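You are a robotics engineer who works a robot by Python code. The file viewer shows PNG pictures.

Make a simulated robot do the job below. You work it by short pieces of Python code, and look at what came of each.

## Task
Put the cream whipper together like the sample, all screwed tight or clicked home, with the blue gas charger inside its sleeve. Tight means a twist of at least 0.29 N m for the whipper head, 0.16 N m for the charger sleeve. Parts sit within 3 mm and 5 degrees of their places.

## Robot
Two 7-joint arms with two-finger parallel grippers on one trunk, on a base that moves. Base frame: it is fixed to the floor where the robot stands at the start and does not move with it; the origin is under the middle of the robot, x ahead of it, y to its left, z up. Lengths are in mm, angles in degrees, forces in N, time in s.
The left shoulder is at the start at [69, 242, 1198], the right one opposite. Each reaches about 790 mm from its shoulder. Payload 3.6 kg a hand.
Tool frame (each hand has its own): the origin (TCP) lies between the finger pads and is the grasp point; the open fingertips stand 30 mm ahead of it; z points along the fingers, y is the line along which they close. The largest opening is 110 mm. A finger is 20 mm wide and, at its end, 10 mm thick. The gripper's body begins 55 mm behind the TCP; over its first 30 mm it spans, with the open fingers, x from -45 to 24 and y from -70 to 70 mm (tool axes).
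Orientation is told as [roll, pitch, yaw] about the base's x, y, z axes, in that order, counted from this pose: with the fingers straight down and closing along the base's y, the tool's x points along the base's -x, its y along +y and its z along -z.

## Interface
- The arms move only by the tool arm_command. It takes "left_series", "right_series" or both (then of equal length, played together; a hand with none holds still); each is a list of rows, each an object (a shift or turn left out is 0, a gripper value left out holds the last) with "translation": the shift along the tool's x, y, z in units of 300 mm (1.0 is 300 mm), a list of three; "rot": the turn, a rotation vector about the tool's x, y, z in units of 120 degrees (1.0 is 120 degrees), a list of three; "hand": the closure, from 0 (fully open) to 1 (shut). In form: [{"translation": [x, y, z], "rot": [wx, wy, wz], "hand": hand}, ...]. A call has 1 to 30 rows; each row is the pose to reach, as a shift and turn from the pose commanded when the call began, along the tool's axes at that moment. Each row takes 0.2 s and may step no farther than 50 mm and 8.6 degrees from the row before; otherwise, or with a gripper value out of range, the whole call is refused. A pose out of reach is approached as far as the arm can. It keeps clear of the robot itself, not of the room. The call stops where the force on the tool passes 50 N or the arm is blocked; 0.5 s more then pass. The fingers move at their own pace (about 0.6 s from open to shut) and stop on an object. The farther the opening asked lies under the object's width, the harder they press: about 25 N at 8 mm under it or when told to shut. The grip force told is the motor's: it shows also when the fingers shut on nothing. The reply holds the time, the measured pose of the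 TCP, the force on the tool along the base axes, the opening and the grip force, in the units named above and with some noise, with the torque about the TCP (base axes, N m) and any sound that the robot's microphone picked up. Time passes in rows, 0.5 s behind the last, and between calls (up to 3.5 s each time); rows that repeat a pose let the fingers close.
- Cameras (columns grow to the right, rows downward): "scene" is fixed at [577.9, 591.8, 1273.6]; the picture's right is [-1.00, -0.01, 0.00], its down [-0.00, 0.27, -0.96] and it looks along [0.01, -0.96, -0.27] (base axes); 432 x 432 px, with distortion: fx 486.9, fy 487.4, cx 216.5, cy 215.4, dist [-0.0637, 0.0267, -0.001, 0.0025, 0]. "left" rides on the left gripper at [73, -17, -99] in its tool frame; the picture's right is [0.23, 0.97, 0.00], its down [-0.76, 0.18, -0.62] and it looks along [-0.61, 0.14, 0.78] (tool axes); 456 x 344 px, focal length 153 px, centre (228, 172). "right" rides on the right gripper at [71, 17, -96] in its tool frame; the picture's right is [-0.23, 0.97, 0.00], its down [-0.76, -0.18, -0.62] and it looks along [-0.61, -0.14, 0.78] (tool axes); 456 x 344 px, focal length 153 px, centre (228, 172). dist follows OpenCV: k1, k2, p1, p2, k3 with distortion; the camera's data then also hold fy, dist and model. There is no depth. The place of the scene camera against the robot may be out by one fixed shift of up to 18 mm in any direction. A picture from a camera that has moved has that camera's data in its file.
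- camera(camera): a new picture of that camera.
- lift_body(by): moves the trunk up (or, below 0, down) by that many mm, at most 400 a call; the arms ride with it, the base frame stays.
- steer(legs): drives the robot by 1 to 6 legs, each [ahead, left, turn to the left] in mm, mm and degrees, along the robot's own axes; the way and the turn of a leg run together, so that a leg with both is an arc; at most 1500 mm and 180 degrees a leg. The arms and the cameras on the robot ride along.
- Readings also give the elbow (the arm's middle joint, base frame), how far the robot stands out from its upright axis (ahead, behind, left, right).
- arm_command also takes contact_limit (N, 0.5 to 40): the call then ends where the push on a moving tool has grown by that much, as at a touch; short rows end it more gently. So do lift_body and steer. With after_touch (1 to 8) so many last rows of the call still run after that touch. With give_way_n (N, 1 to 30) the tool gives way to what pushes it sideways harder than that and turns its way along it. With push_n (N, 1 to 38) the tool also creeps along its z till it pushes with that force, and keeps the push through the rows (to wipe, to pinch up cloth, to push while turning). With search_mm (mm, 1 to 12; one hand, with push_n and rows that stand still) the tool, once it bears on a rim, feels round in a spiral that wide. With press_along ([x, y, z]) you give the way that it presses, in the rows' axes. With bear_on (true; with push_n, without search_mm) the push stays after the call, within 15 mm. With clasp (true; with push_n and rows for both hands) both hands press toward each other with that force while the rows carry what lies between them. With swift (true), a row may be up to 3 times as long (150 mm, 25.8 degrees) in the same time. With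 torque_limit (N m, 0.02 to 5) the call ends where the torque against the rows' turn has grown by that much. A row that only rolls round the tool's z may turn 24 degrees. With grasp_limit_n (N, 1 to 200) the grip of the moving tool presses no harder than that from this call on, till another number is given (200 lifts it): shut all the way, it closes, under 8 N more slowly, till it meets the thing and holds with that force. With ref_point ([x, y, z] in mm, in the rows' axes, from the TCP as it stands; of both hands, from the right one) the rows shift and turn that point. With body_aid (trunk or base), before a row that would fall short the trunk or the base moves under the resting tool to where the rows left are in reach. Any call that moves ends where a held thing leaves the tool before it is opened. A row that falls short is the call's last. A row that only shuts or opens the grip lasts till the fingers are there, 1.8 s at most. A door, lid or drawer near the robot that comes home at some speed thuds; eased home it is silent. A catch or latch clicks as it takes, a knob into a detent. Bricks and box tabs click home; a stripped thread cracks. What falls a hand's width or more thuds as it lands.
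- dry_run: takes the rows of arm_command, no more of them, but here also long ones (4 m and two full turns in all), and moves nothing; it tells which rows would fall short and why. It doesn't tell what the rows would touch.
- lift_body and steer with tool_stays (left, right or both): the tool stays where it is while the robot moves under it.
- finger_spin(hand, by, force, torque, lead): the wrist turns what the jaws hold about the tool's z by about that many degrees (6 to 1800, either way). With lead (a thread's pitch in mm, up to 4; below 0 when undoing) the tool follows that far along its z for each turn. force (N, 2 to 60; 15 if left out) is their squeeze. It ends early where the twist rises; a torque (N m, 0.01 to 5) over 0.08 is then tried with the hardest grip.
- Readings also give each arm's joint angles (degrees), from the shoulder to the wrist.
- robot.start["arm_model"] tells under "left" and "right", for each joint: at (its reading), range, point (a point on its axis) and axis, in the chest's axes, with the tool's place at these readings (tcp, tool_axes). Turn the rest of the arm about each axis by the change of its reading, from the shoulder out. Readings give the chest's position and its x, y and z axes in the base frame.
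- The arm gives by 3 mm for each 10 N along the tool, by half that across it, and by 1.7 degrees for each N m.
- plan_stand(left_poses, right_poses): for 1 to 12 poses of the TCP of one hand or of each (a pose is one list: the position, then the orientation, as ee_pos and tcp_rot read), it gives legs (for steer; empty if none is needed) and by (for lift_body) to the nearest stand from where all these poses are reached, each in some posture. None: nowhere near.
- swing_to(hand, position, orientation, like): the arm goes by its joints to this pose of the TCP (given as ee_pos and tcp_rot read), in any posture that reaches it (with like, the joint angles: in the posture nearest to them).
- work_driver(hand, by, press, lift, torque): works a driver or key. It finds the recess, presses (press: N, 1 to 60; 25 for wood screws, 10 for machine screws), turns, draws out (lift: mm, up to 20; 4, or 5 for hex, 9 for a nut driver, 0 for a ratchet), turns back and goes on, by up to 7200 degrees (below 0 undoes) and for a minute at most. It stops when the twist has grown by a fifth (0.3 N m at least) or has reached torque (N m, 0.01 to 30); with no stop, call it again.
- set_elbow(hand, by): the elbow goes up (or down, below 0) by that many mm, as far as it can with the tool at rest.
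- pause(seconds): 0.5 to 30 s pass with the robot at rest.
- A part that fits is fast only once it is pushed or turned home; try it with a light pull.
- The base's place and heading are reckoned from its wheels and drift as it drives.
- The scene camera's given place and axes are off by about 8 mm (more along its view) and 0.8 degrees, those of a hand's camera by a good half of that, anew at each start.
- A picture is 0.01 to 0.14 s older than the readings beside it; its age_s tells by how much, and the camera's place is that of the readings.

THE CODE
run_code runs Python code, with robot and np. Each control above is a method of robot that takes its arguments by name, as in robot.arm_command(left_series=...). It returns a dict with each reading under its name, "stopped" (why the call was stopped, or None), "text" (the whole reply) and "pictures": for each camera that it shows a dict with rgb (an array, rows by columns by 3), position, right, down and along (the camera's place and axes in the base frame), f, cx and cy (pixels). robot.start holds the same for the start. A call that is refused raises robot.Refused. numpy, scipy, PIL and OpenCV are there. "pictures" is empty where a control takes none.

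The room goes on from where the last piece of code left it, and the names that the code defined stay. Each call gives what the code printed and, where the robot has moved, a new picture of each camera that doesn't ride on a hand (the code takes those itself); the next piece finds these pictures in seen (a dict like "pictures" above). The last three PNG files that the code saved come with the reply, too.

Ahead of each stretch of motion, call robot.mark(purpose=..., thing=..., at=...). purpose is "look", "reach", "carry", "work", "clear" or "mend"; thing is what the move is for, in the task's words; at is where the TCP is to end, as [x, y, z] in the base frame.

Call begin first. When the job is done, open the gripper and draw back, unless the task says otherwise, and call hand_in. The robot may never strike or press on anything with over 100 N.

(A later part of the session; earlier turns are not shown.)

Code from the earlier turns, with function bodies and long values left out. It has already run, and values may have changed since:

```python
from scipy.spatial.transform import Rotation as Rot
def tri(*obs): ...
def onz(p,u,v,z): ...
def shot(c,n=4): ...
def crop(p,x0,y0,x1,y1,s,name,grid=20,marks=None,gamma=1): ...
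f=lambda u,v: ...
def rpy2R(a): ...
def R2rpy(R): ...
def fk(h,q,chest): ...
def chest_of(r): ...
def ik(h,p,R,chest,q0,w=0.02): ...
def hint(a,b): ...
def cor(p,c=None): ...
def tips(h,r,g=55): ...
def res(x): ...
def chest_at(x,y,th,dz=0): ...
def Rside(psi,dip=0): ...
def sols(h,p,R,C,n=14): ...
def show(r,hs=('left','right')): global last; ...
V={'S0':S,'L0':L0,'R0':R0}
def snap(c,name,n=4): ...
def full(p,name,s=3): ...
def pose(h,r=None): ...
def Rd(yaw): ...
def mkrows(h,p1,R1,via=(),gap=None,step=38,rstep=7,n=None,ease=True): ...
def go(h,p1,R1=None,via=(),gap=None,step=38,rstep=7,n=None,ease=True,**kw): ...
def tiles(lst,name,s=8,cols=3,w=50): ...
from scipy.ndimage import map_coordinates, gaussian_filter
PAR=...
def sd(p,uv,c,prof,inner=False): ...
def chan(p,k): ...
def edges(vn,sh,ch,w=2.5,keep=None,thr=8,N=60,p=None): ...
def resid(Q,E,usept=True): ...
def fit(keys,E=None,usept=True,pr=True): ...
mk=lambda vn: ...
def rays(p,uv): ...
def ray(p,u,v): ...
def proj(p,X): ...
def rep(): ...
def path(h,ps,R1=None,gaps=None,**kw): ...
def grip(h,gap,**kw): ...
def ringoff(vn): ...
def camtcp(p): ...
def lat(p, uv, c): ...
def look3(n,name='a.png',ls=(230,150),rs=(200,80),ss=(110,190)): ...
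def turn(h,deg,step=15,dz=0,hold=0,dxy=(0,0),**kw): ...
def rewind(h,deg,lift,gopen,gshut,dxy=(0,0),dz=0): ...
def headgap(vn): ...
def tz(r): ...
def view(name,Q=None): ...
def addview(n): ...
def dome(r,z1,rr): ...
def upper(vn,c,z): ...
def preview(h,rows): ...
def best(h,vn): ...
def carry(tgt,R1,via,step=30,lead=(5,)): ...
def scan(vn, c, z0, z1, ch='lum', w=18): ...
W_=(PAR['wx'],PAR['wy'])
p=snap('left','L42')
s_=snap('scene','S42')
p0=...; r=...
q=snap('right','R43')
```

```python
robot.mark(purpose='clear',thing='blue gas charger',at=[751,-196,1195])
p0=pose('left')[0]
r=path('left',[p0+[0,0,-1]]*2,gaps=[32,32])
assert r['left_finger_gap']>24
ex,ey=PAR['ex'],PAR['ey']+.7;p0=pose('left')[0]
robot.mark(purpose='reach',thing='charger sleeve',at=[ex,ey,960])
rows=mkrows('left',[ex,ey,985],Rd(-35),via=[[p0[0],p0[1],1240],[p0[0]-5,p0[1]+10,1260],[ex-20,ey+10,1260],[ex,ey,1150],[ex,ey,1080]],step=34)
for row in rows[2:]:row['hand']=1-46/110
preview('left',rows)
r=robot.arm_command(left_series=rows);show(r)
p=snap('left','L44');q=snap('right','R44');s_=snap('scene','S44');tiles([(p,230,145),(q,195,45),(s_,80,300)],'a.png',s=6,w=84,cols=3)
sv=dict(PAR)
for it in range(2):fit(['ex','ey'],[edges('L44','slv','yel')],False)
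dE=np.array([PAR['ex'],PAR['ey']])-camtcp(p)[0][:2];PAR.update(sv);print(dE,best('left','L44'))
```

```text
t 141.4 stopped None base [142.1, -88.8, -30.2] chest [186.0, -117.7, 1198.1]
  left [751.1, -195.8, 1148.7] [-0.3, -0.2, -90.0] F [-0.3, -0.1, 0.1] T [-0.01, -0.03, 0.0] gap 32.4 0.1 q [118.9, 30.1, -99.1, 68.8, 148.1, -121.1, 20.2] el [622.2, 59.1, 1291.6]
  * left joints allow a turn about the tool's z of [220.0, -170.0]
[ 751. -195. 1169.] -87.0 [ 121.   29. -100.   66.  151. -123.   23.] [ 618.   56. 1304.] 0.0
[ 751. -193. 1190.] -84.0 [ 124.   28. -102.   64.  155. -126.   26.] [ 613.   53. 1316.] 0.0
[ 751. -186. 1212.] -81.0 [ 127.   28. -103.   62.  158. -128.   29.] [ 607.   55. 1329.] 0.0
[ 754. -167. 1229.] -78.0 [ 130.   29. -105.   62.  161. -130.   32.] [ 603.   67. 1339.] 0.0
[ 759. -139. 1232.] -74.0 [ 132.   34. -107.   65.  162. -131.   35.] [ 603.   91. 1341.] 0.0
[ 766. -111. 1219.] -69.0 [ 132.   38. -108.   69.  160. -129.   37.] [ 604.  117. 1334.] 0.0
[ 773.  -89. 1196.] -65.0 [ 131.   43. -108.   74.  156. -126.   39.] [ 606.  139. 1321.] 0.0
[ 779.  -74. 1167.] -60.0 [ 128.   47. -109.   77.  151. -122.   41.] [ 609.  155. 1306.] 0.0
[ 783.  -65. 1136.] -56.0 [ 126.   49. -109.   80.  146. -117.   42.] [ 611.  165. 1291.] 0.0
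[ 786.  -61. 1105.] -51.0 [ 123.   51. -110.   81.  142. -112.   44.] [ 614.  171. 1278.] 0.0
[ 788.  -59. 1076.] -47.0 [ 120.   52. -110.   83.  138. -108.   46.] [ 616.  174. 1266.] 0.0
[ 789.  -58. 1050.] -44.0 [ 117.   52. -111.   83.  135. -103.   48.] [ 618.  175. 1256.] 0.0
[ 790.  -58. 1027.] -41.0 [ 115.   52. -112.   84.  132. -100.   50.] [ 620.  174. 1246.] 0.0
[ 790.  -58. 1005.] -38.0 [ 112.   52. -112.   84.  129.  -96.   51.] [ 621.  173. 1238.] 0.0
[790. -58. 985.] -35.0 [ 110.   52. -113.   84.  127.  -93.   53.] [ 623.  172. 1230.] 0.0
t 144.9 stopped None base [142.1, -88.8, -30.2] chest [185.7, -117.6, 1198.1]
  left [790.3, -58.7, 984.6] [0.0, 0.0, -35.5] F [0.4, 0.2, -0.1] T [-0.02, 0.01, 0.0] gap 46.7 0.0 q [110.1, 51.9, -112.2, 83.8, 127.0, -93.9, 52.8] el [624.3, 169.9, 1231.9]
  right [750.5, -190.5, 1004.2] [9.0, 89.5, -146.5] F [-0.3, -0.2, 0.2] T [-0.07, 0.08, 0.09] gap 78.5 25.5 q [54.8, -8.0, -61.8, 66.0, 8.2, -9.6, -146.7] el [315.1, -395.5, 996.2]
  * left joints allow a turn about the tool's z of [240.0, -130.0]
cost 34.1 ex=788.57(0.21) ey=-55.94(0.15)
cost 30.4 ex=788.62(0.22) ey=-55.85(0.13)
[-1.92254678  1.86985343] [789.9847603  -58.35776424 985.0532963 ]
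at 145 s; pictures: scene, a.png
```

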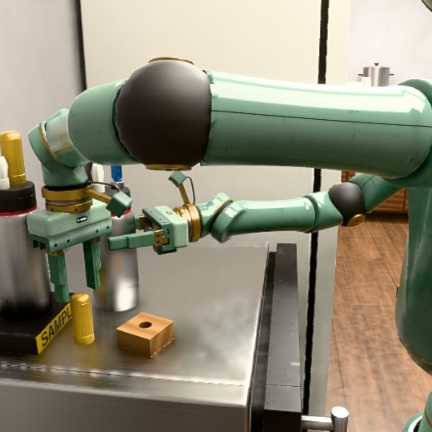

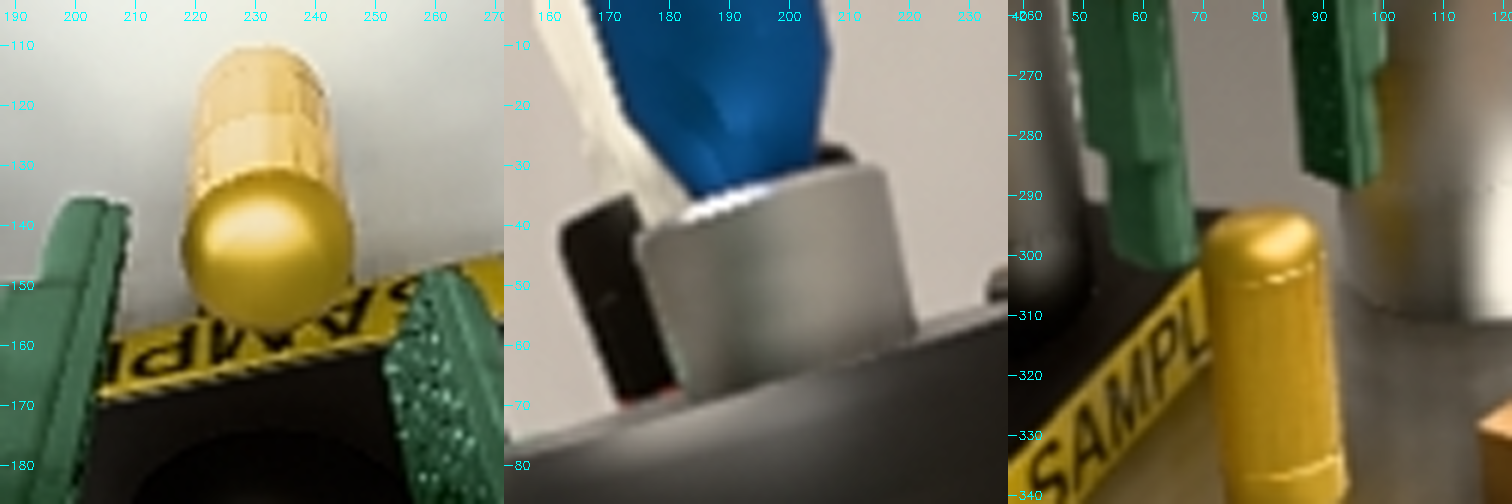

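```python
p0=pose('left')[0];x,y=p0[:2]+[-1.6,1.6]
r=path('left',[[x,y,z] for z in[975,965,960.5,960.5]],Rd(-35.5),gaps=[40]*4)
assert r['stopped'] is None and np.linalg.norm(r['left_contact_force'])<4
p=snap('left','L45');sv=dict(PAR)
for it in range(2):fit(['ex','ey'],[edges('L45','slv','yel')],False)
dE=np.array([PAR['ex'],PAR['ey']])-camtcp(p)[0][:2];PAR.update(sv);print(dE,best('left','L45'))
assert np.linalg.norm(dE)<2
r=grip('left',0,grasp_limit_n=40);snap('left','L46');zS=best('left','L46')[2]-881.4;print(zS)
assert 24<r['left_finger_gap']<32
robot.mark(purpose='carry',thing='charger sleeve',at=[751,-196.5,1168])
p0=pose('left')[0]
r=path('left',[p0+[0,0,z] for z in(3,9,18,30)])
p=snap('left','L47');s_=snap('scene','S47');tiles([(V['L46'],230,150),(p,230,150),(s_,80,295)],'a.png',s=7,w=76,cols=3)
```

```text
t 145.7 stopped None base [142.1, -88.8, -30.2] chest [185.9, -117.5, 1198.0]
  left [791.1, -57.9, 961.6] [0.0, 0.1, -35.5] F [0.1, -0.3, 0.4] T [0.02, -0.01, 0.04] gap 40.3 0.0 q [107.2, 51.8, -112.1, 83.6, 124.4, -90.9, 51.7] el [625.5, 171.6, 1220.0]
  * left joints allow a turn about the tool's z of [230.0, -130.0]
cost 39.5 ex=789.03(0.28) ey=-57.33(0.14)
cost 37.1 ex=788.86(0.25) ey=-57.28(0.13)
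[-0.92349763  0.50071918] [789.69541103 -57.88201678 961.89318113]
t 146.3 stopped None base [142.1, -88.8, -30.2] chest [185.9, -117.6, 1198.0]
  left [790.8, -56.3, 962.2] [0.5, -0.2, -35.3] F [-0.7, -0.2, 0.5] T [0.0, -0.01, 0.0] gap 29.0 25.4 q [107.3, 52.2, -112.1, 84.4, 123.7, -90.6, 52.1] el [624.7, 174.4, 1219.2]
  * left_mean force [-0.05, -0.04, 0.32]
  * right_mean force [0.26, -0.18, 0.04]
  * left joints allow a turn about the tool's z of [230.0, -130.0]
80.70911058132742
t 147.7 stopped None base [142.1, -88.8, -30.2] chest [186.0, -117.5, 1198.0]
  left [789.8, -57.0, 990.9] [0.5, -0.2, -35.3] F [0.0, 0.4, -0.4] T [-0.01, -0.04, 0.02] gap 28.4 25.2 q [110.7, 52.5, -111.7, 84.9, 127.0, -94.9, 53.9] el [621.9, 172.7, 1231.2]
  * left joints allow a turn about the tool's z of [240.0, -130.0]
at 148 s; pictures: scene, a.png
```

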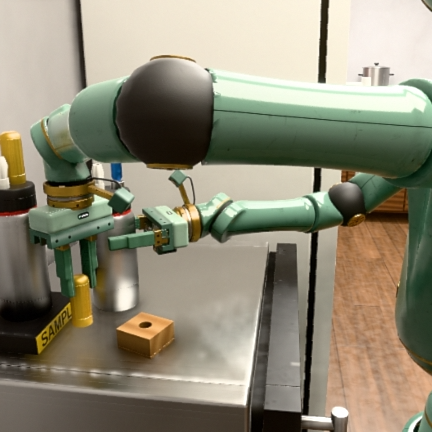

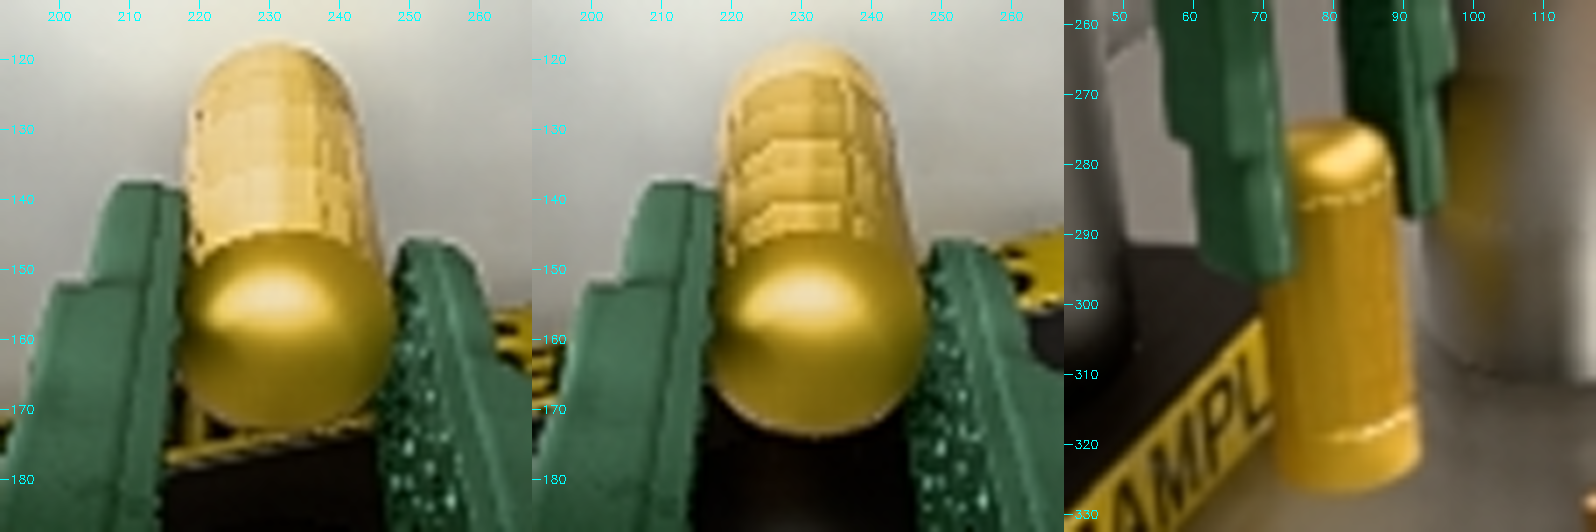

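```python
p0,Ra=pose('left');wx,wy=751.0,-196.4
rows=mkrows('left',[wx,wy,1246],Rd(25),[[p0[0],p0[1],1150],[p0[0]-5,p0[1],1290],[765,-130,1275],[wx,wy+3,1275]],step=28)
rows+=[{'translation':(Ra.T@(np.array([wx,wy,z])-p0)/300).tolist(),'rot':rows[-1]['rot']} for z in(1239,1234.5,1232,1231)]
preview('left',rows);d=robot.dry_run(left_series=rows)['text'];print(d)
for row in rows:
    P_3=p0+Ra@np.array(row['translation'])*300;zb=P_3[2]-81
    assert not(np.hypot(*(P_3[:2]-[764.6,-185.5]))<62 and zb<1146),P_3
assert d.startswith('every')
r=robot.arm_command(left_series=rows);show(r,('left',))
p=snap('left','L48');s_=snap('scene','S48');tiles([(p,230,140),(s_,110,145)],'a.png',s=7,w=100,cols=2)
scan('S48',W_,1120,1135,'nr');scan('S48',W_,1153,1157,'nb',w=22);scan('S48',W_,1190,1198,'nb',w=22);print(best('left','L48'))
```

```text
[ 790.  -57. 1008.] -33.0 [ 113.   52. -112.   84.  129.  -97.   57.] [ 621.  175. 1239.] 0.0
[ 790.  -57. 1025.] -30.0 [ 115.   52. -113.   84.  131.  -99.   60.] [ 619.  175. 1248.] 0.0
[ 790.  -57. 1044.] -27.0 [ 118.   52. -113.   84.  134. -101.   64.] [ 618.  175. 1257.] 0.0
[ 789.  -58. 1065.] -24.0 [ 121.   51. -114.   83.  137. -104.   68.] [ 616.  174. 1268.] 0.0
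[ 789.  -58. 1088.] -20.0 [ 124.   50. -115.   82.  140. -107.   73.] [ 613.  172. 1279.] 0.0
[ 788.  -60. 1112.] -16.0 [ 127.   49. -116.   81.  144. -110.   77.] [ 610.  168. 1293.] 0.0
[ 787.  -62. 1138.] -12.0 [ 130.   48. -117.   79.  148. -113.   82.] [ 606.  163. 1307.] 0.0
[ 785.  -66. 1166.] -7.0 [ 134.   45. -119.   76.  152. -116.   87.] [ 602.  155. 1322.] 0.0
[ 783.  -72. 1192.] -3.0 [ 137.   42. -120.   73.  157. -119.   92.] [ 597.  144. 1338.] 0.0
[ 780.  -82. 1218.] 1.0 [ 139.   39. -122.   69.  161. -122.   97.] [ 591.  130. 1353.] 0.0
[ 776.  -96. 1240.] 6.0 [ 137.   37. -116.   65.  164. -129.  106.] [ 593.  115. 1354.] 0.0
[ 771. -113. 1256.] 10.0 [ 130.   35.  -99.   62.  164. -142.  123.] [ 605.   98. 1335.] 3.5
[ 766. -133. 1265.] 13.0 [ 129.   32.  -97.   59.  164. -144.  129.] [ 605.   81. 1336.] 7.4
[ 761. -153. 1268.] 17.0 [ 128.   29.  -94.   57.  164. -145.  135.] [ 605.   63. 1336.] 7.9
[ 756. -172. 1266.] 20.0 [ 126.   26.  -92.   54.  164. -147.  140.] [ 604.   46. 1333.] 6.0
[ 753. -187. 1259.] 22.0 [ 125.   23.  -90.   52.  164. -148.  144.] [ 604.   31. 1330.] 1.8
[ 751. -196. 1246.] 25.0 [ 123.   23.  -90.   53.  162. -146.  146.] [ 606.   27. 1324.] 0.0
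[ 751. -196. 1239.] 25.0 [ 123.   24.  -90.   55.  160. -144.  146.] [ 608.   30. 1319.] 0.0
[ 751. -196. 1234.] 25.0 [ 122.   24.  -89.   56.  160. -144.  146.] [ 610.   32. 1316.] 0.0
[ 751. -196. 1232.] 25.0 [ 122.   25.  -89.   56.  159. -143.  146.] [ 611.   33. 1315.] 0.0
[ 751. -196. 1231.] 25.0 [ 122.   25.  -89.   56.  159. -143.  146.] [ 611.   33. 1314.] 0.0
left hand would fall short: row 12, 13, 14, 15, 16 (row 12: joint 5 at its end (1 is at the shoulder); short by 13.0 mm and 2.0 degrees; another posture of the arm reaches the last pose; with body_aid the robot looks for a place from which the rows are in reach)
Traceback (most recent call last):
  File "code66", line 9, in <module>
    assert d.startswith('every')
           ~~~~~~~~~~~~^^^^^^^^^
AssertionError
at 148 s; pictures: scene
```

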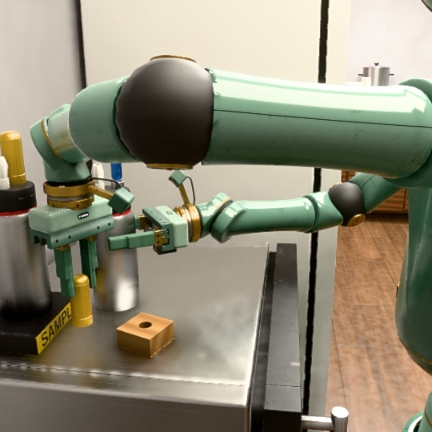

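```python
p0,Ra=pose('left')
W=[(790,-57,1008),(790,-57,1032),(790,-57,1060),(789,-58,1090),(788,-60,1120),(786,-64,1150),(783,-72,1178),(778,-86,1202),(772,-106,1221),(766,-130,1233),(760,-154,1239),(755,-175,1240),(752,-189,1240),(wx,wy,1238.5),(wx,wy,1236),(wx,wy,1233.5),(wx,wy,1232),(wx,wy,1231)]
rv=Rot.from_matrix(Ra.T@Rd(15)).as_rotvec(degrees=True)
rows=[{'translation':(Ra.T@(np.array(w)-p0)/300).tolist(),'rot':(rv*min(1,(i+1)/13)/120).tolist()} for i,w in enumerate(W)]
d=robot.dry_run(left_series=rows)['text'];print(d);assert d.startswith('every')
r=robot.arm_command(left_series=rows);show(r,('left',))
p=snap('left','L48');s_=snap('scene','S48');tiles([(p,230,140),(s_,110,145)],'a.png',s=7,w=100,cols=2)
scan('S48',W_,1120,1135,'nr');scan('S48',W_,1153,1157,'nb',w=22);scan('S48',W_,1190,1198,'nb',w=22);print(best('left','L48'))
```

```text
every row is in reach
t 151.4 stopped None base [142.1, -88.8, -30.2] chest [185.9, -117.5, 1198.3]
  left [751.7, -195.2, 1233.2] [-0.3, 0.4, 15.1] F [0.4, -0.2, -0.7] T [0.0, 0.0, 0.03] gap 28.4 25.2 q [128.4, 24.0, -103.9, 56.1, 162.3, -131.8, 125.5] el [597.9, 39.2, 1340.4]
  * left joints allow a turn about the tool's z of [320.0, -50.0]
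S48 (1120, 1135) left [0.98 0.2 ] [(-7.25, 70), (9.65, -62)]
S48 (1153, 1157) left [0.98 0.2 ] [(-12.25, 43), (16.55, -49)]
S48 (1190, 1198) left [0.98 0.2 ] [(-11.65, 42), (16.9, -51)]
[ 751.60242728 -195.60737009 1233.06633524]
at 151 s; pictures: scene, a.png
```

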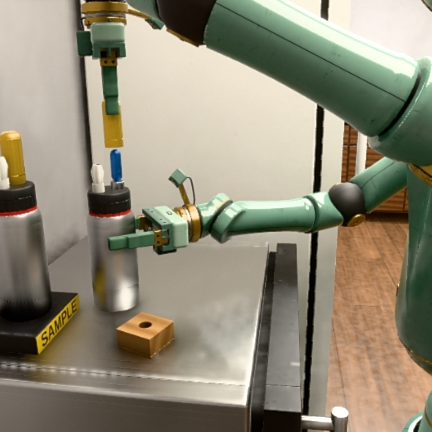

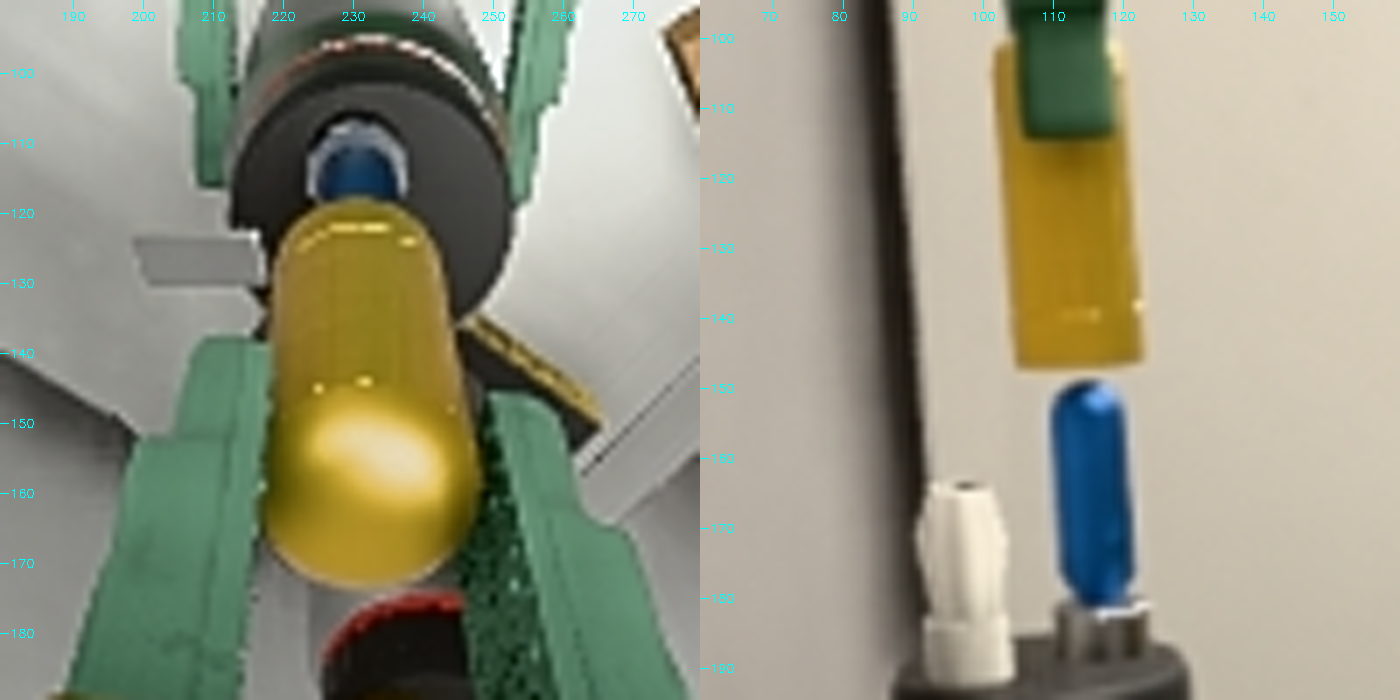

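```python
scan('L48',W_,1091.5,1093.5);scan('L48',W_,1156,1162,'yel',w=22);scan('L48',W_,1208,1214,'yel',w=22)
p0=pose('left')[0];x,y=p0[:2]+[-.8,-.5]
r=path('left',[[x,y,z] for z in(1231,1229,1227,1224,1220,1215,1210,1205,1200,1195,1190,1186,1183,1180.5,1179,1178)],Rd(15),contact_limit=5)
p=snap('left','L49');q=snap('right','R49');s_=snap('scene','S49');tiles([(p,230,140),(q,195,35),(s_,110,160)],'a.png',s=6,w=84,cols=3)
def meas(n,z0,z1):
    scan('R%d'%n,W_,1084,1088);scan('R%d'%n,W_,z0,z1,'yel',w=22);scan('S%d'%n,W_,1088,1091);scan('S%d'%n,W_,z0+2,z1+4,'yel',w=22);scan('S%d'%n,W_,z0+35,z1+40,'yel',w=22)
meas(49,1099,1102)
```

```text
L48 (1091.5, 1093.5) left [-0.52  0.86] [(-13.95, -13), (-11.9, 69), (-9.7, -39), (4.95, -16), (7.35, 65), (9.95, -73), (11.95, 15)]
L48 (1156, 1162) left [-0.52  0.86] [(-16.65, 16), (13.85, -22)]
L48 (1208, 1214) left [-0.52  0.86] [(-14.0, 26), (-9.9, 11), (-5.6, -11), (6.75, 18), (13.65, -42), (15.55, -9)]
t 154.8 stopped None base [142.1, -88.8, -30.2] chest [185.9, -117.6, 1198.3]
  left [752.4, -196.0, 1177.9] [0.0, -0.1, 15.0] F [0.1, -0.1, -1.7] T [0.0, -0.02, 0.04] gap 28.4 25.0 q [123.4, 28.1, -102.7, 65.5, 152.9, -123.0, 124.5] el [612.8, 55.7, 1312.8]
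  * left joints allow a turn about the tool's z of [330.0, -60.0]
R49 (1084, 1088) left [-0.55  0.83] [(-12.0, -64), (9.15, 24), (10.25, -110), (16.1, 160)]
R49 (1099, 1102) left [-0.55  0.83] [(-16.1, 56), (12.5, -59)]
S49 (1088, 1091) left [0.98 0.2 ] [(-9.8, -35), (-6.6, -17), (4.8, 12), (8.75, -18), (11.6, 49)]
S49 (1101, 1106) left [0.98 0.2 ] [(-12.35, 18), (15.65, -18)]
S49 (1134, 1142) left [0.98 0.2 ] [(-12.5, 17), (15.65, -19)]
at 155 s; pictures: scene, a.png
```

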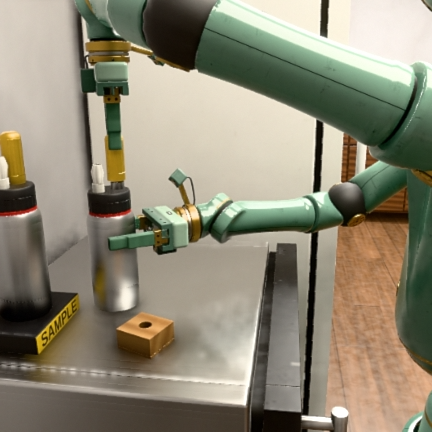

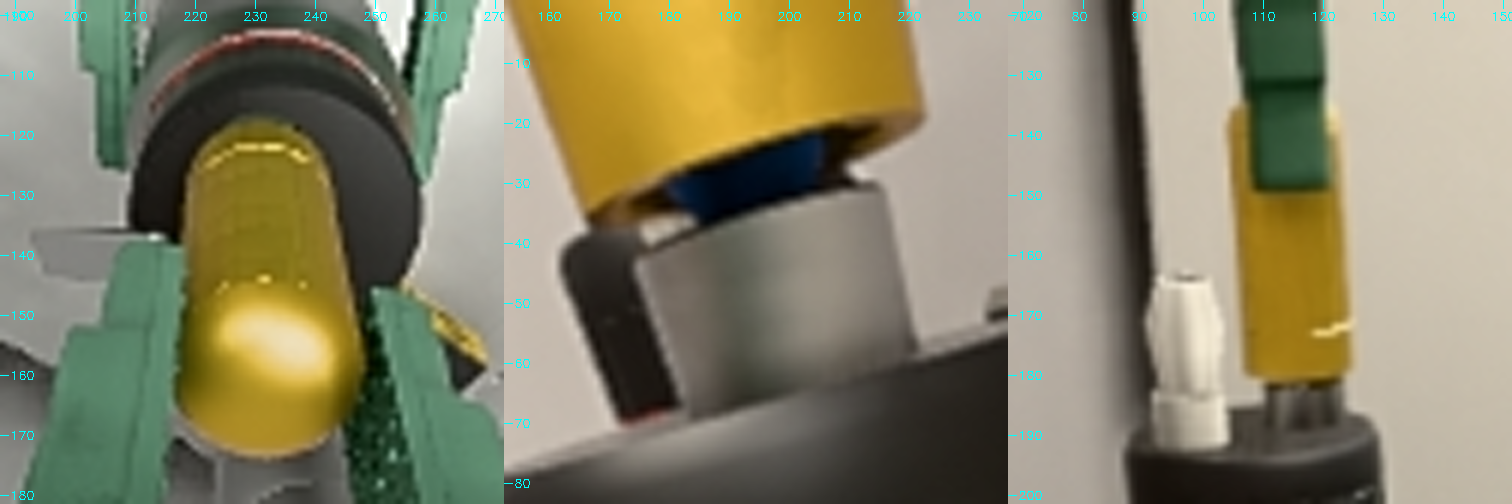

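```python
p0=pose('left')[0]
r=path('left',[p0+[-.85,.5,z] for z in np.r_[-.7,np.arange(-1.5,-16,-1.)]],contact_limit=5)
p=snap('left','L50');q=snap('right','R50');s_=snap('scene','S50');tiles([(p,230,140),(q,195,35),(s_,110,160)],'a.png',s=6,w=84,cols=3)
meas(50,1096,1100)
```

```text
t 157.8 stopped stopped in row 12 (left hand): the force on the tool changed by as much as was asked; the commanded pose now lies on the row's line, as far along as the tool got base [142.1, -88.8, -30.2] chest [185.9, -117.8, 1198.3]
  left [750.7, -196.3, 1169.7] [0.0, -0.1, 15.0] F [0.5, -0.5, -0.9] T [0.02, 0.01, -0.03] gap 28.4 24.6 q [122.6, 28.8, -102.6, 67.0, 151.5, -121.5, 124.5] el [616.9, 58.5, 1309.9]
  * left joints allow a turn about the tool's z of [330.0, -60.0]
  * stopped in row 12 (left hand) the force on the tool changed by as much as was asked; the commanded pose now lies on the row's line, as far along as the tool got
R50 (1084, 1088) left [-0.55  0.84] [(-15.55, -44), (-11.65, -29), (10.35, -26), (14.2, -73), (16.35, 160)]
R50 (1096, 1100) left [-0.55  0.84] [(-15.1, 56), (13.45, -58)]
S50 (1088, 1091) left [0.98 0.2 ] [(-13.8, -27), (16.1, 44)]
S50 (1098, 1104) left [0.98 0.2 ] [(-13.6, 18), (14.65, -17)]
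S50 (1131, 1140) left [0.98 0.2 ] [(-14.25, 12), (-9.45, -5), (9.4, 10), (14.9, -16)]
at 158 s; pictures: scene, a.png
```

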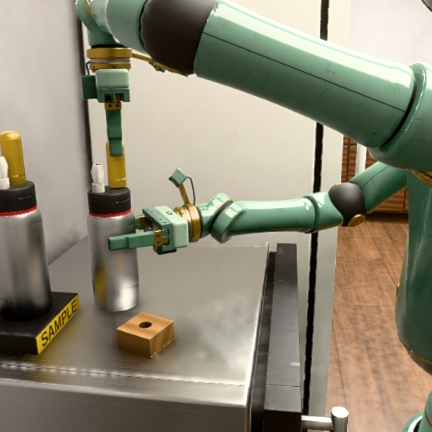

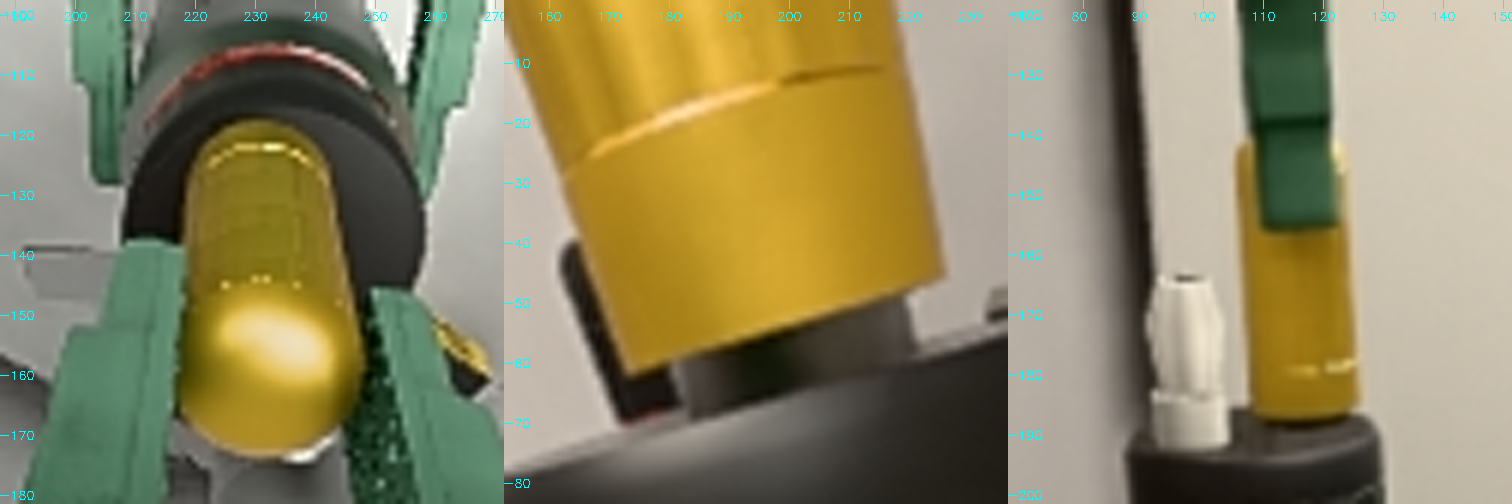

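```python
def sgap(n):
    p=view('R%d'%n);o=p['position'];c=np.array([751,-196.8]);d=c-o[:2];d/=np.linalg.norm(d);out=[];zs=np.arange(1078,1094,.05)
    for a in(-40,0,40):
        e=Rot.from_euler('z',a,degrees=True).apply([*d,0]);uv=proj(p,np.c_[np.full(len(zs),c[0]-14.2*e[0]),np.full(len(zs),c[1]-14.2*e[1]),zs])
        I=map_coordinates(chan(p,'yel'),[uv[:,1],uv[:,0]],order=3);out.append(round(float(zs[np.gradient(gaussian_filter(I,6)).argmax()]),2))
    return out
print(sgap(50))
robot.mark(purpose='work',thing='charger sleeve',at=[751,-196.4,1164.5])
r=turn('left',300,step=15,push_n=4,torque_limit=.13)
p=snap('left','L51');q=snap('right','R51');s_=snap('scene','S51');tiles([(p,230,140),(q,195,35),(s_,110,160)],'a.png',s=6,w=84,cols=3);print(sgap(51))
```

```text
[1085.1, 1084.95, 1085.1]
t 162.4 stopped None base [142.1, -88.8, -30.2] chest [187.0, -116.9, 1197.7]
  left [750.0, -196.2, 1167.0] [-0.2, -0.1, 74.9] F [2.0, -2.6, 4.2] T [-0.05, -0.06, 0.06] gap 28.6 24.7 q [101.2, 26.3, -61.9, 67.3, 155.7, -165.0, -140.2] el [633.8, 33.9, 1223.3]
  right [750.4, -190.7, 1005.6] [35.5, 89.7, -120.1] F [0.5, 2.3, -0.7] T [0.01, -0.2, -0.08] gap 78.5 25.3 q [54.5, -8.2, -61.5, 65.9, 7.8, -9.3, -146.9] el [315.8, -390.8, 995.4]
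  * left joints allow a turn about the tool's z of [30.0, -360.0]
[1084.75, 1084.6, 1084.95]
at 162 s; pictures: scene, a.png
```

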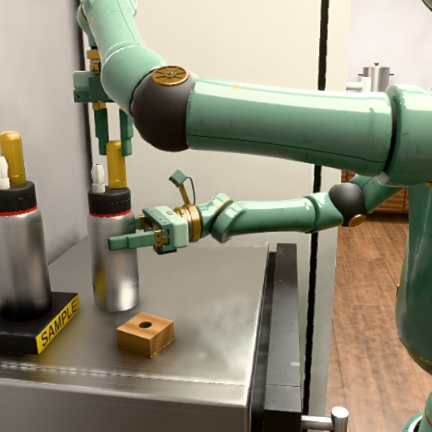

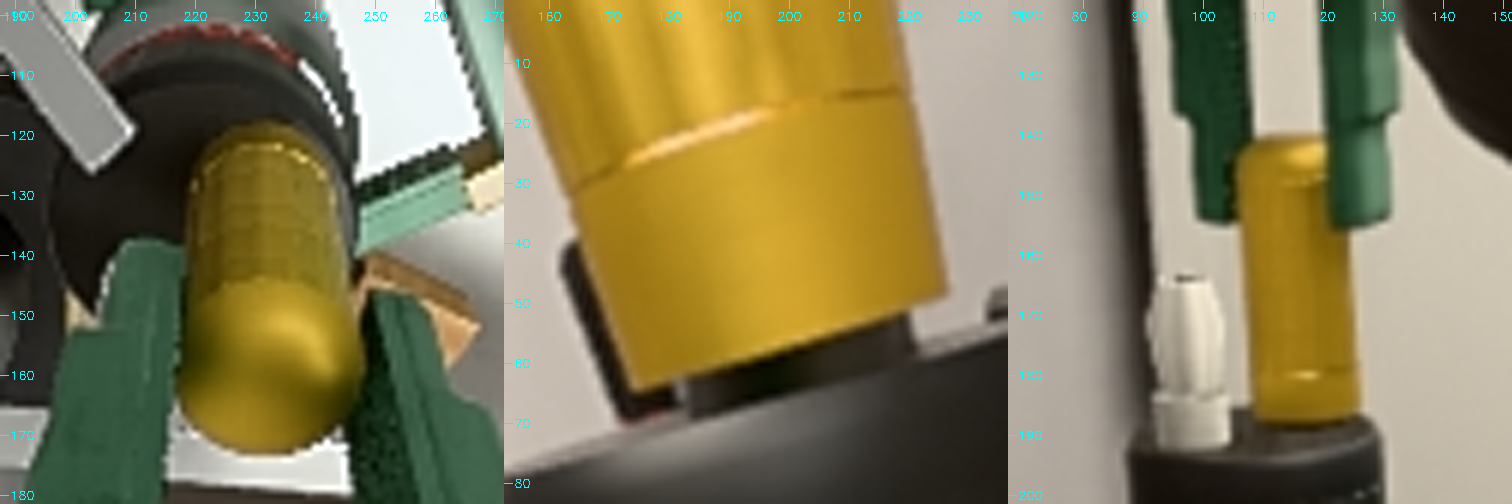

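```python
def sgap(n):
    p=view('R50');p['rgb']=V['R%d'%n]['rgb'];o=p['position'];c=np.array([751,-196.8]);d=c-o[:2];d/=np.linalg.norm(d);out=[];zs=np.arange(1076,1094,.05)
    for a,rad,ch in((-40,14.2,'yel'),(0,14.2,'yel'),(40,14.2,'yel'),(90,16.5,'lum'),(-90,22,'lum')):
        e=Rot.from_euler('z',a,degrees=True).apply([*d,0]);uv=proj(p,np.c_[np.full(len(zs),c[0]-rad*e[0]),np.full(len(zs),c[1]-rad*e[1]),zs])
        I=map_coordinates(chan(p,ch),[uv[:,1],uv[:,0]],order=3);out.append(round(float(zs[np.gradient(gaussian_filter(I,6)).argmax()]),2))
    return out
print(sgap(50),sgap(51))
r=rewind('left',325,0,42,0,dxy=(.3,-.4),dz=1.0)
assert r['stopped'] is None and 26<r['left_finger_gap']<31
r=turn('left',330,step=15,push_n=4,torque_limit=.13)
p=snap('left','L52');q=snap('right','R52');s_=snap('scene','S52');tiles([(p,230,140),(q,195,35),(s_,110,160)],'a.png',s=6,w=84,cols=3);print(sgap(52))
```

```text
[1085.1, 1084.95, 1085.1, 1080.15, 1080.2] [1083.9, 1083.65, 1083.85, 1080.15, 1080.15]
every row is in reach
t 167.6 stopped None base [142.1, -88.8, -30.2] chest [187.0, -116.9, 1198.8]
  left [751.3, -195.5, 1167.1] [0.1, -0.1, 40.2] F [-0.6, 1.4, 0.6] T [0.03, -0.01, -0.03] gap 28.5 24.6 q [130.2, 26.1, -118.5, 66.9, 156.9, -110.3, 139.9] el [602.5, 51.5, 1339.1]
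  right [750.7, -190.9, 1005.6] [11.5, 89.9, -143.9] F [-0.3, -1.1, 0.2] T [0.09, -0.02, 0.06] gap 78.5 25.1 q [54.6, -8.1, -61.6, 65.6, 7.8, -9.0, -146.9] el [316.9, -393.5, 996.1]
  * left joints allow a turn about the tool's z of [350.0, -40.0]
t 172.6 stopped None base [142.1, -88.8, -30.2] chest [186.9, -116.9, 1198.8]
  left [751.9, -195.5, 1165.6] [-0.2, -0.1, 70.0] F [0.9, 1.0, 2.5] T [0.01, 0.01, 0.02] gap 28.4 25.3 q [100.6, 26.2, -61.4, 67.3, 155.2, -165.0, -145.2] el [636.0, 34.4, 1221.2]
  right [750.5, -190.9, 1005.6] [8.7, 89.6, -146.8] F [-0.4, -0.6, -0.2] T [0.02, 0.07, -0.1] gap 78.5 25.0 q [54.6, -8.1, -61.6, 65.7, 7.9, -9.1, -146.9] el [314.3, -394.9, 999.9]
  * left joints allow a turn about the tool's z of [20.0, -360.0]
[1082.45, 1082.25, 1082.5, 1080.15, 1080.15]
at 173 s; pictures: scene, a.png
```

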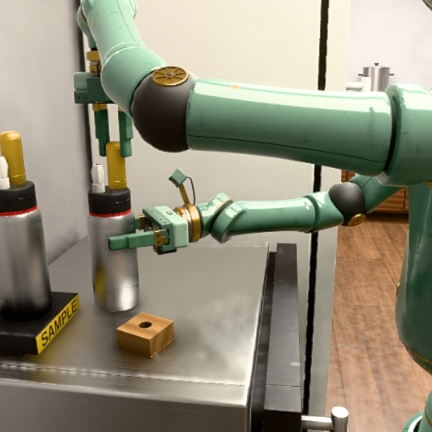

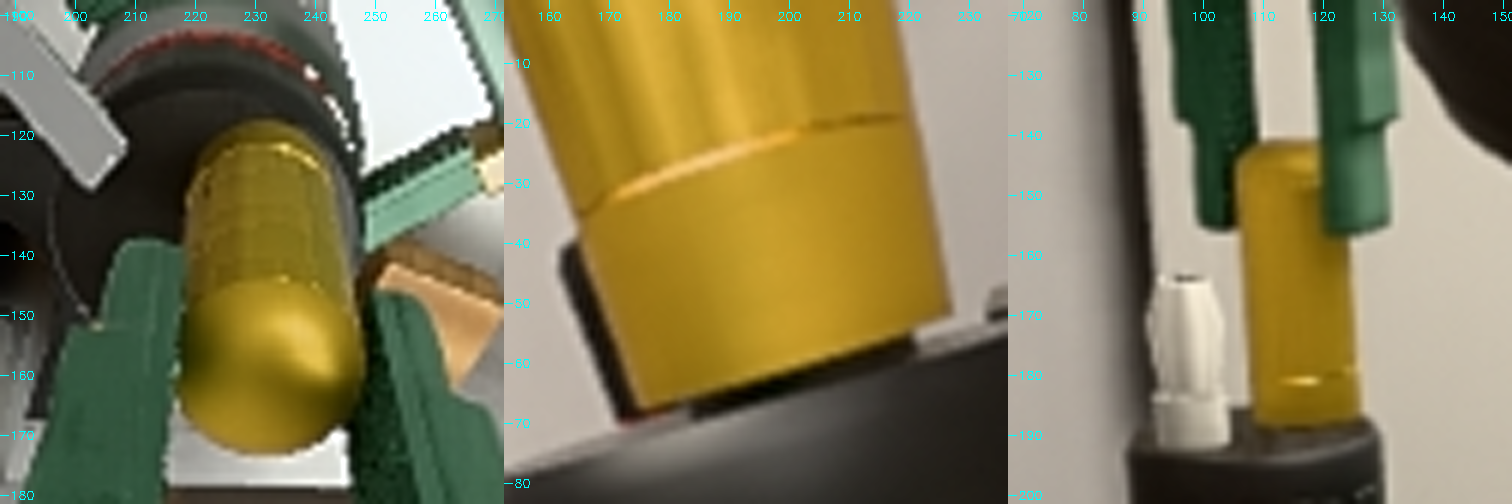

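```python
r=rewind('left',330,0,42,0,dz=.7)
assert r['stopped'] is None and 26<r['left_finger_gap']<31
r=turn('left',232,step=8,push_n=4,torque_limit=.11)
if r['stopped'] is None:
    r=turn('left',100,step=4,push_n=4,torque_limit=.11)
p=snap('left','L53');q=snap('right','R53');s_=snap('scene','S53');tiles([(p,230,140),(q,195,35),(s_,110,160)],'a.png',s=6,w=84,cols=3);print(sgap(53))
```

```text
every row is in reach
t 177.1 stopped None base [142.1, -88.8, -30.2] chest [187.4, -116.3, 1197.3]
  left [752.1, -195.7, 1165.2] [0.2, -0.1, 40.1] F [-1.1, 1.0, -0.4] T [-0.04, -0.05, 0.03] gap 29.0 25.0 q [130.1, 26.2, -118.2, 67.0, 156.8, -110.4, 140.0] el [602.1, 53.2, 1336.6]
  right [750.7, -190.9, 1005.6] [6.1, 89.7, -149.2] F [-0.7, 0.0, 0.0] T [0.07, 0.02, 0.02] gap 78.5 25.1 q [54.7, -8.0, -61.6, 65.9, 8.0, -9.3, -146.8] el [315.8, -395.4, 996.4]
  * left joints allow a turn about the tool's z of [350.0, -40.0]
t 183.2 stopped None base [142.1, -88.8, -30.2] chest [187.2, -116.3, 1197.3]
  left [750.6, -195.4, 1164.3] [0.0, 0.4, 168.1] F [1.3, 0.2, 3.4] T [0.06, 0.02, 0.05] gap 29.0 25.1 q [101.0, 26.6, -62.1, 67.7, 153.6, -162.7, -49.0] el [634.1, 35.0, 1222.7]
  right [750.5, -190.9, 1005.6] [9.2, 89.7, -146.3] F [-1.4, -0.9, -0.1] T [0.07, 0.01, 0.02] gap 78.5 24.6 q [54.7, -8.1, -61.6, 65.9, 7.9, -9.4, -146.8] el [314.6, -390.9, 992.9]
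  * left joints allow a turn about the tool's z of [120.0, -270.0]
t 188.6 stopped None base [142.1, -88.8, -30.2] chest [187.2, -116.2, 1197.3]
  left [750.3, -195.6, 1163.9] [0.0, -0.2, 68.1] F [1.0, 1.3, 4.9] T [0.04, 0.03, 0.04] gap 29.0 24.9 q [100.5, 26.3, -61.3, 67.6, 155.1, -165.1, -146.8] el [633.5, 34.1, 1222.7]
  right [750.4, -190.9, 1005.6] [7.8, 89.7, -147.6] F [-0.5, -0.8, -0.7] T [0.01, 0.04, -0.03] gap 78.5 24.7 q [54.6, -8.1, -61.6, 66.0, 7.9, -9.4, -146.8] el [314.6, -390.9, 992.9]
  * left joints allow a turn about the tool's z of [20.0, -360.0]
[1081.05, 1080.95, 1080.95, 1080.15, 1080.15]
at 189 s; pictures: scene, a.png
```

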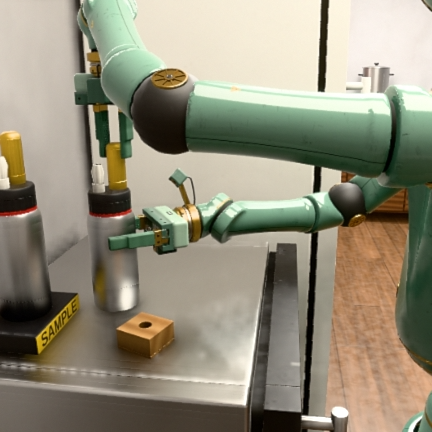

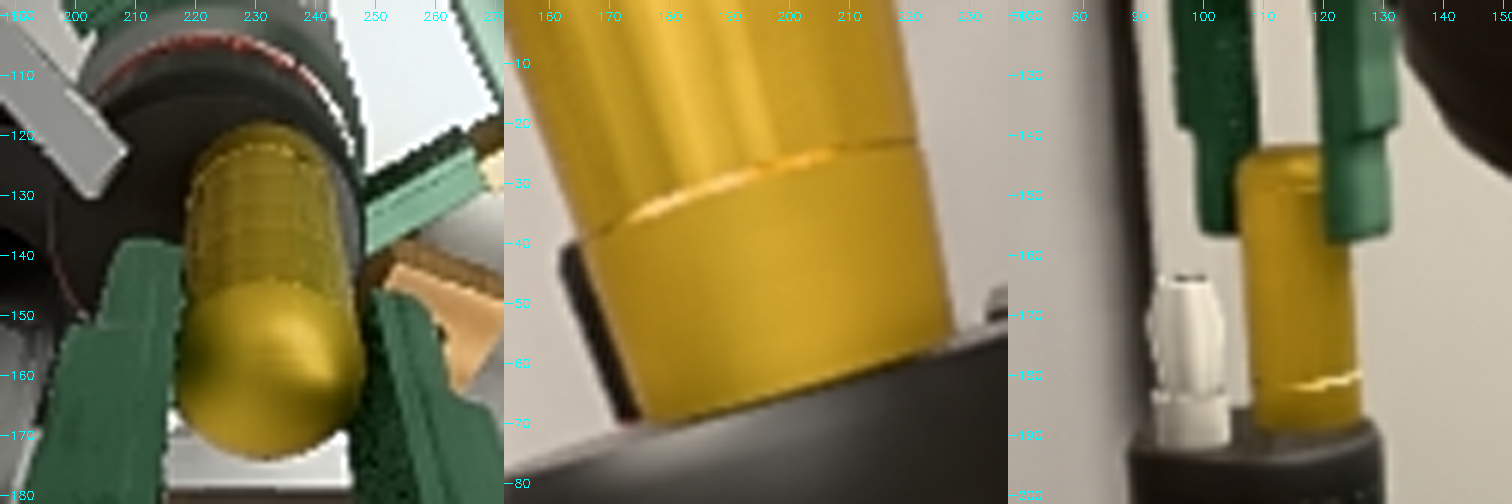

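```python
r=rewind('left',230,0,42,0,dz=.7)
assert r['stopped'] is None and 26<r['left_finger_gap']<31
r=turn('left',92,step=4,push_n=4,torque_limit=.11)
if r['stopped'] is None and r['left_ft_torque'][2]<.12:
    r=turn('left',75,step=2.5,push_n=4,torque_limit=.11)
p=snap('left','L54');q=snap('right','R54');s_=snap('scene','S54');tiles([(p,230,140),(q,195,35),(s_,110,160)],'a.png',s=6,w=84,cols=3);print(sgap(54))
```

```text
every row is in reach
t 193.0 stopped None base [142.1, -88.8, -30.2] chest [187.0, -117.2, 1197.0]
  left [751.9, -196.4, 1161.8] [0.0, 0.2, -61.8] F [0.8, 0.2, -0.5] T [0.01, -0.01, 0.04] gap 29.4 25.3 q [128.0, 27.1, -114.3, 67.2, 154.8, -112.6, 40.4] el [608.3, 55.0, 1331.8]
  right [750.6, -190.9, 1005.6] [8.0, 89.7, -147.3] F [-0.1, -0.8, -0.3] T [0.03, -0.13, -0.13] gap 78.5 25.1 q [54.7, -8.0, -61.6, 66.1, 8.0, -9.5, -146.7] el [314.6, -390.9, 992.9]
  * left joints allow a turn about the tool's z of [250.0, -140.0]
t 198.0 stopped None base [142.1, -88.8, -30.2] chest [186.6, -117.0, 1197.1]
  left [751.4, -196.3, 1161.4] [-0.1, 0.1, -154.0] F [-1.5, 1.2, 3.6] T [-0.04, -0.02, 0.01] gap 29.4 24.8 q [114.5, 29.5, -88.5, 67.4, 147.8, -131.8, -36.1] el [626.4, 55.8, 1275.7]
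  right [750.8, -191.0, 1005.7] [-6.0, 89.6, -161.4] F [2.2, -2.9, 0.1] T [0.11, 0.08, -0.04] gap 78.5 25.3 q [54.8, -8.0, -61.7, 66.0, 8.2, -9.6, -146.6] el [314.6, -390.9, 992.9]
  * left joints allow a turn about the tool's z of [160.0, -230.0]
t 199.6 stopped stopped in row 5 (left hand): the torque grew by the amount asked; the commanded pose is now the measured one base [142.1, -88.8, -30.2] chest [187.1, -115.9, 1196.5]
  left [750.5, -196.7, 1161.3] [-0.1, 0.1, -164.2] F [-1.4, 1.8, 1.4] T [0.0, 0.0, -0.11] gap 29.4 25.3 q [113.0, 29.5, -85.8, 67.5, 147.5, -134.1, -44.6] el [629.4, 52.8, 1269.6]
  right [750.7, -191.0, 1005.6] [-3.7, 89.6, -159.0] F [-1.1, -1.8, -0.4] T [-0.04, 0.02, 0.06] gap 78.5 24.6 q [54.9, -8.0, -61.7, 65.9, 8.1, -9.4, -146.6] el [316.8, -392.7, 995.3]
  * left joints allow a turn about the tool's z of [150.0, -240.0]
  * stopped in row 5 (left hand) the torque grew by the amount asked; the commanded pose is now the measured one
[1080.85, 1080.65, 1080.65, 1080.15, 1080.15]
at 200 s; pictures: scene, a.png
```

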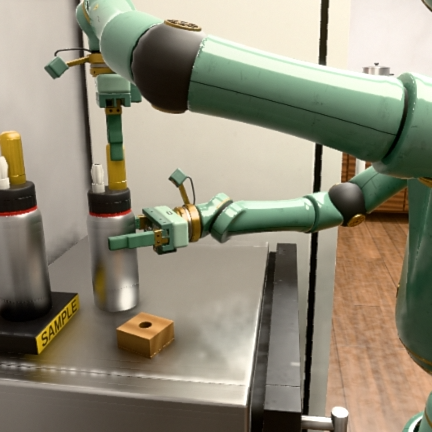

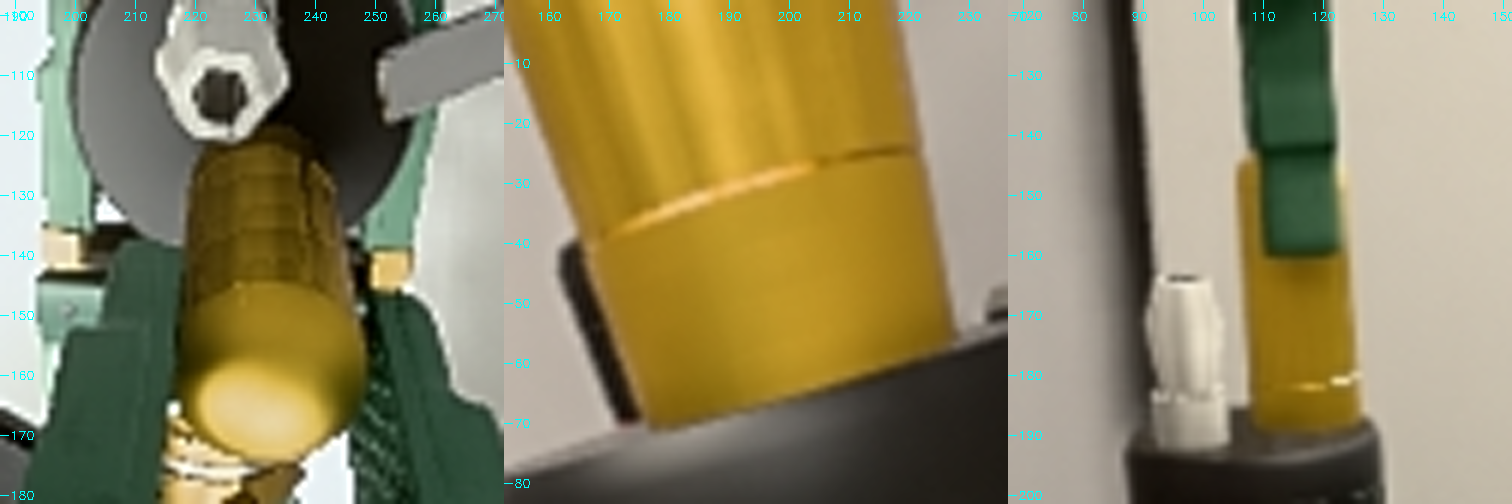

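```python
r=turn('left',3,step=1.5)
for i in range(6):
    if r['left_ft_torque'][2]>=.26 or r['stopped'] or 'heard' in r:break
    r=turn('left',1.5,step=1.5)
```

```text
t 200.3 stopped None base [142.1, -88.8, -30.2] chest [187.1, -115.9, 1196.5]
  left [750.2, -196.4, 1161.2] [-0.1, 0.2, -166.7] F [1.5, 1.4, 0.6] T [-0.08, -0.01, 0.19] gap 29.4 24.3 q [112.6, 29.6, -85.1, 67.7, 147.3, -134.6, -46.6] el [630.0, 50.4, 1268.5]
  right [750.7, -190.7, 1005.6] [3.3, 89.7, -152.4] F [-2.2, -0.5, 0.8] T [-0.03, 0.06, -0.16] gap 78.5 24.5 q [54.4, -8.3, -61.2, 66.0, 7.7, -9.8, -146.8] el [316.1, -392.2, 993.6]
  * left joints allow a turn about the tool's z of [140.0, -250.0]
t 201.4 stopped None base [142.1, -88.8, -30.2] chest [186.6, -115.8, 1196.6]
  left [750.8, -196.4, 1161.3] [-0.1, 0.0, -168.5] F [-2.4, 0.3, 4.1] T [0.02, 0.07, 0.19] gap 29.4 25.0 q [112.3, 29.5, -84.6, 67.2, 147.4, -135.1, -48.2] el [630.0, 54.1, 1267.9]
  right [750.9, -190.7, 1005.7] [-5.7, 89.7, -161.5] F [0.9, 0.6, 0.8] T [0.04, 0.03, -0.1] gap 78.5 25.1 q [54.6, -8.4, -61.2, 65.8, 7.8, -9.7, -146.8] el [314.4, -393.8, 996.1]
  * left joints allow a turn about the tool's z of [140.0, -250.0]
t 201.8 stopped None base [142.1, -88.8, -30.2] chest [186.8, -115.8, 1196.5]
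  left [750.6, -196.4, 1161.3] [-0.1, 0.0, -169.5] F [-0.8, 1.2, 3.0] T [0.01, 0.03, 0.18] gap 29.4 24.7 q [112.2, 29.5, -84.3, 67.4, 147.4, -135.3, -49.1] el [626.7, 50.5, 1268.1]
  right [750.9, -190.8, 1005.6] [-5.2, 89.7, -160.9] F [-0.4, 0.7, 0.7] T [0.06, -0.03, -0.13] gap 78.5 25.2 q [54.5, -8.3, -61.2, 65.8, 7.7, -9.7, -146.8] el [317.0, -394.0, 991.4]
  * left joints allow a turn about the tool's z of [140.0, -250.0]
t 202.2 stopped None base [142.1, -88.8, -30.2] chest [186.8, -115.8, 1196.5]
  left [750.5, -196.3, 1161.2] [-0.1, 0.2, -171.2] F [-1.1, 0.6, 2.9] T [-0.03, -0.01, 0.2] gap 29.4 25.2 q [112.0, 29.5, -83.9, 67.5, 147.3, -135.7, -50.4] el [628.8, 54.7, 1265.7]
  right [750.8, -190.7, 1005.6] [-0.8, 89.7, -156.7] F [-0.7, 0.8, 1.9] T [-0.01, -0.02, -0.12] gap 78.5 25.3 q [54.4, -8.4, -61.1, 65.9, 7.7, -9.8, -146.8] el [317.0, -394.0, 991.4]
  * left joints allow a turn about the tool's z of [140.0, -250.0]
t 202.6 stopped None base [142.1, -88.8, -30.2] chest [186.8, -115.8, 1196.5]
  left [750.4, -196.3, 1161.2] [-0.2, 0.0, -172.6] F [-0.8, 0.0, 3.5] T [0.01, -0.02, 0.26] gap 29.4 24.8 q [111.8, 29.5, -83.5, 67.6, 147.3, -136.0, -51.5] el [631.2, 52.7, 1264.4]
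  right [750.8, -190.7, 1005.6] [1.8, 89.7, -154.0] F [-0.7, 1.9, 0.8] T [-0.02, -0.01, -0.17] gap 78.5 25.7 q [54.4, -8.4, -61.1, 65.9, 7.6, -9.8, -146.8] el [317.0, -394.0, 991.4]
  * left joints allow a turn about the tool's z of [140.0, -250.0]
at 203 s; pictures: scene
```

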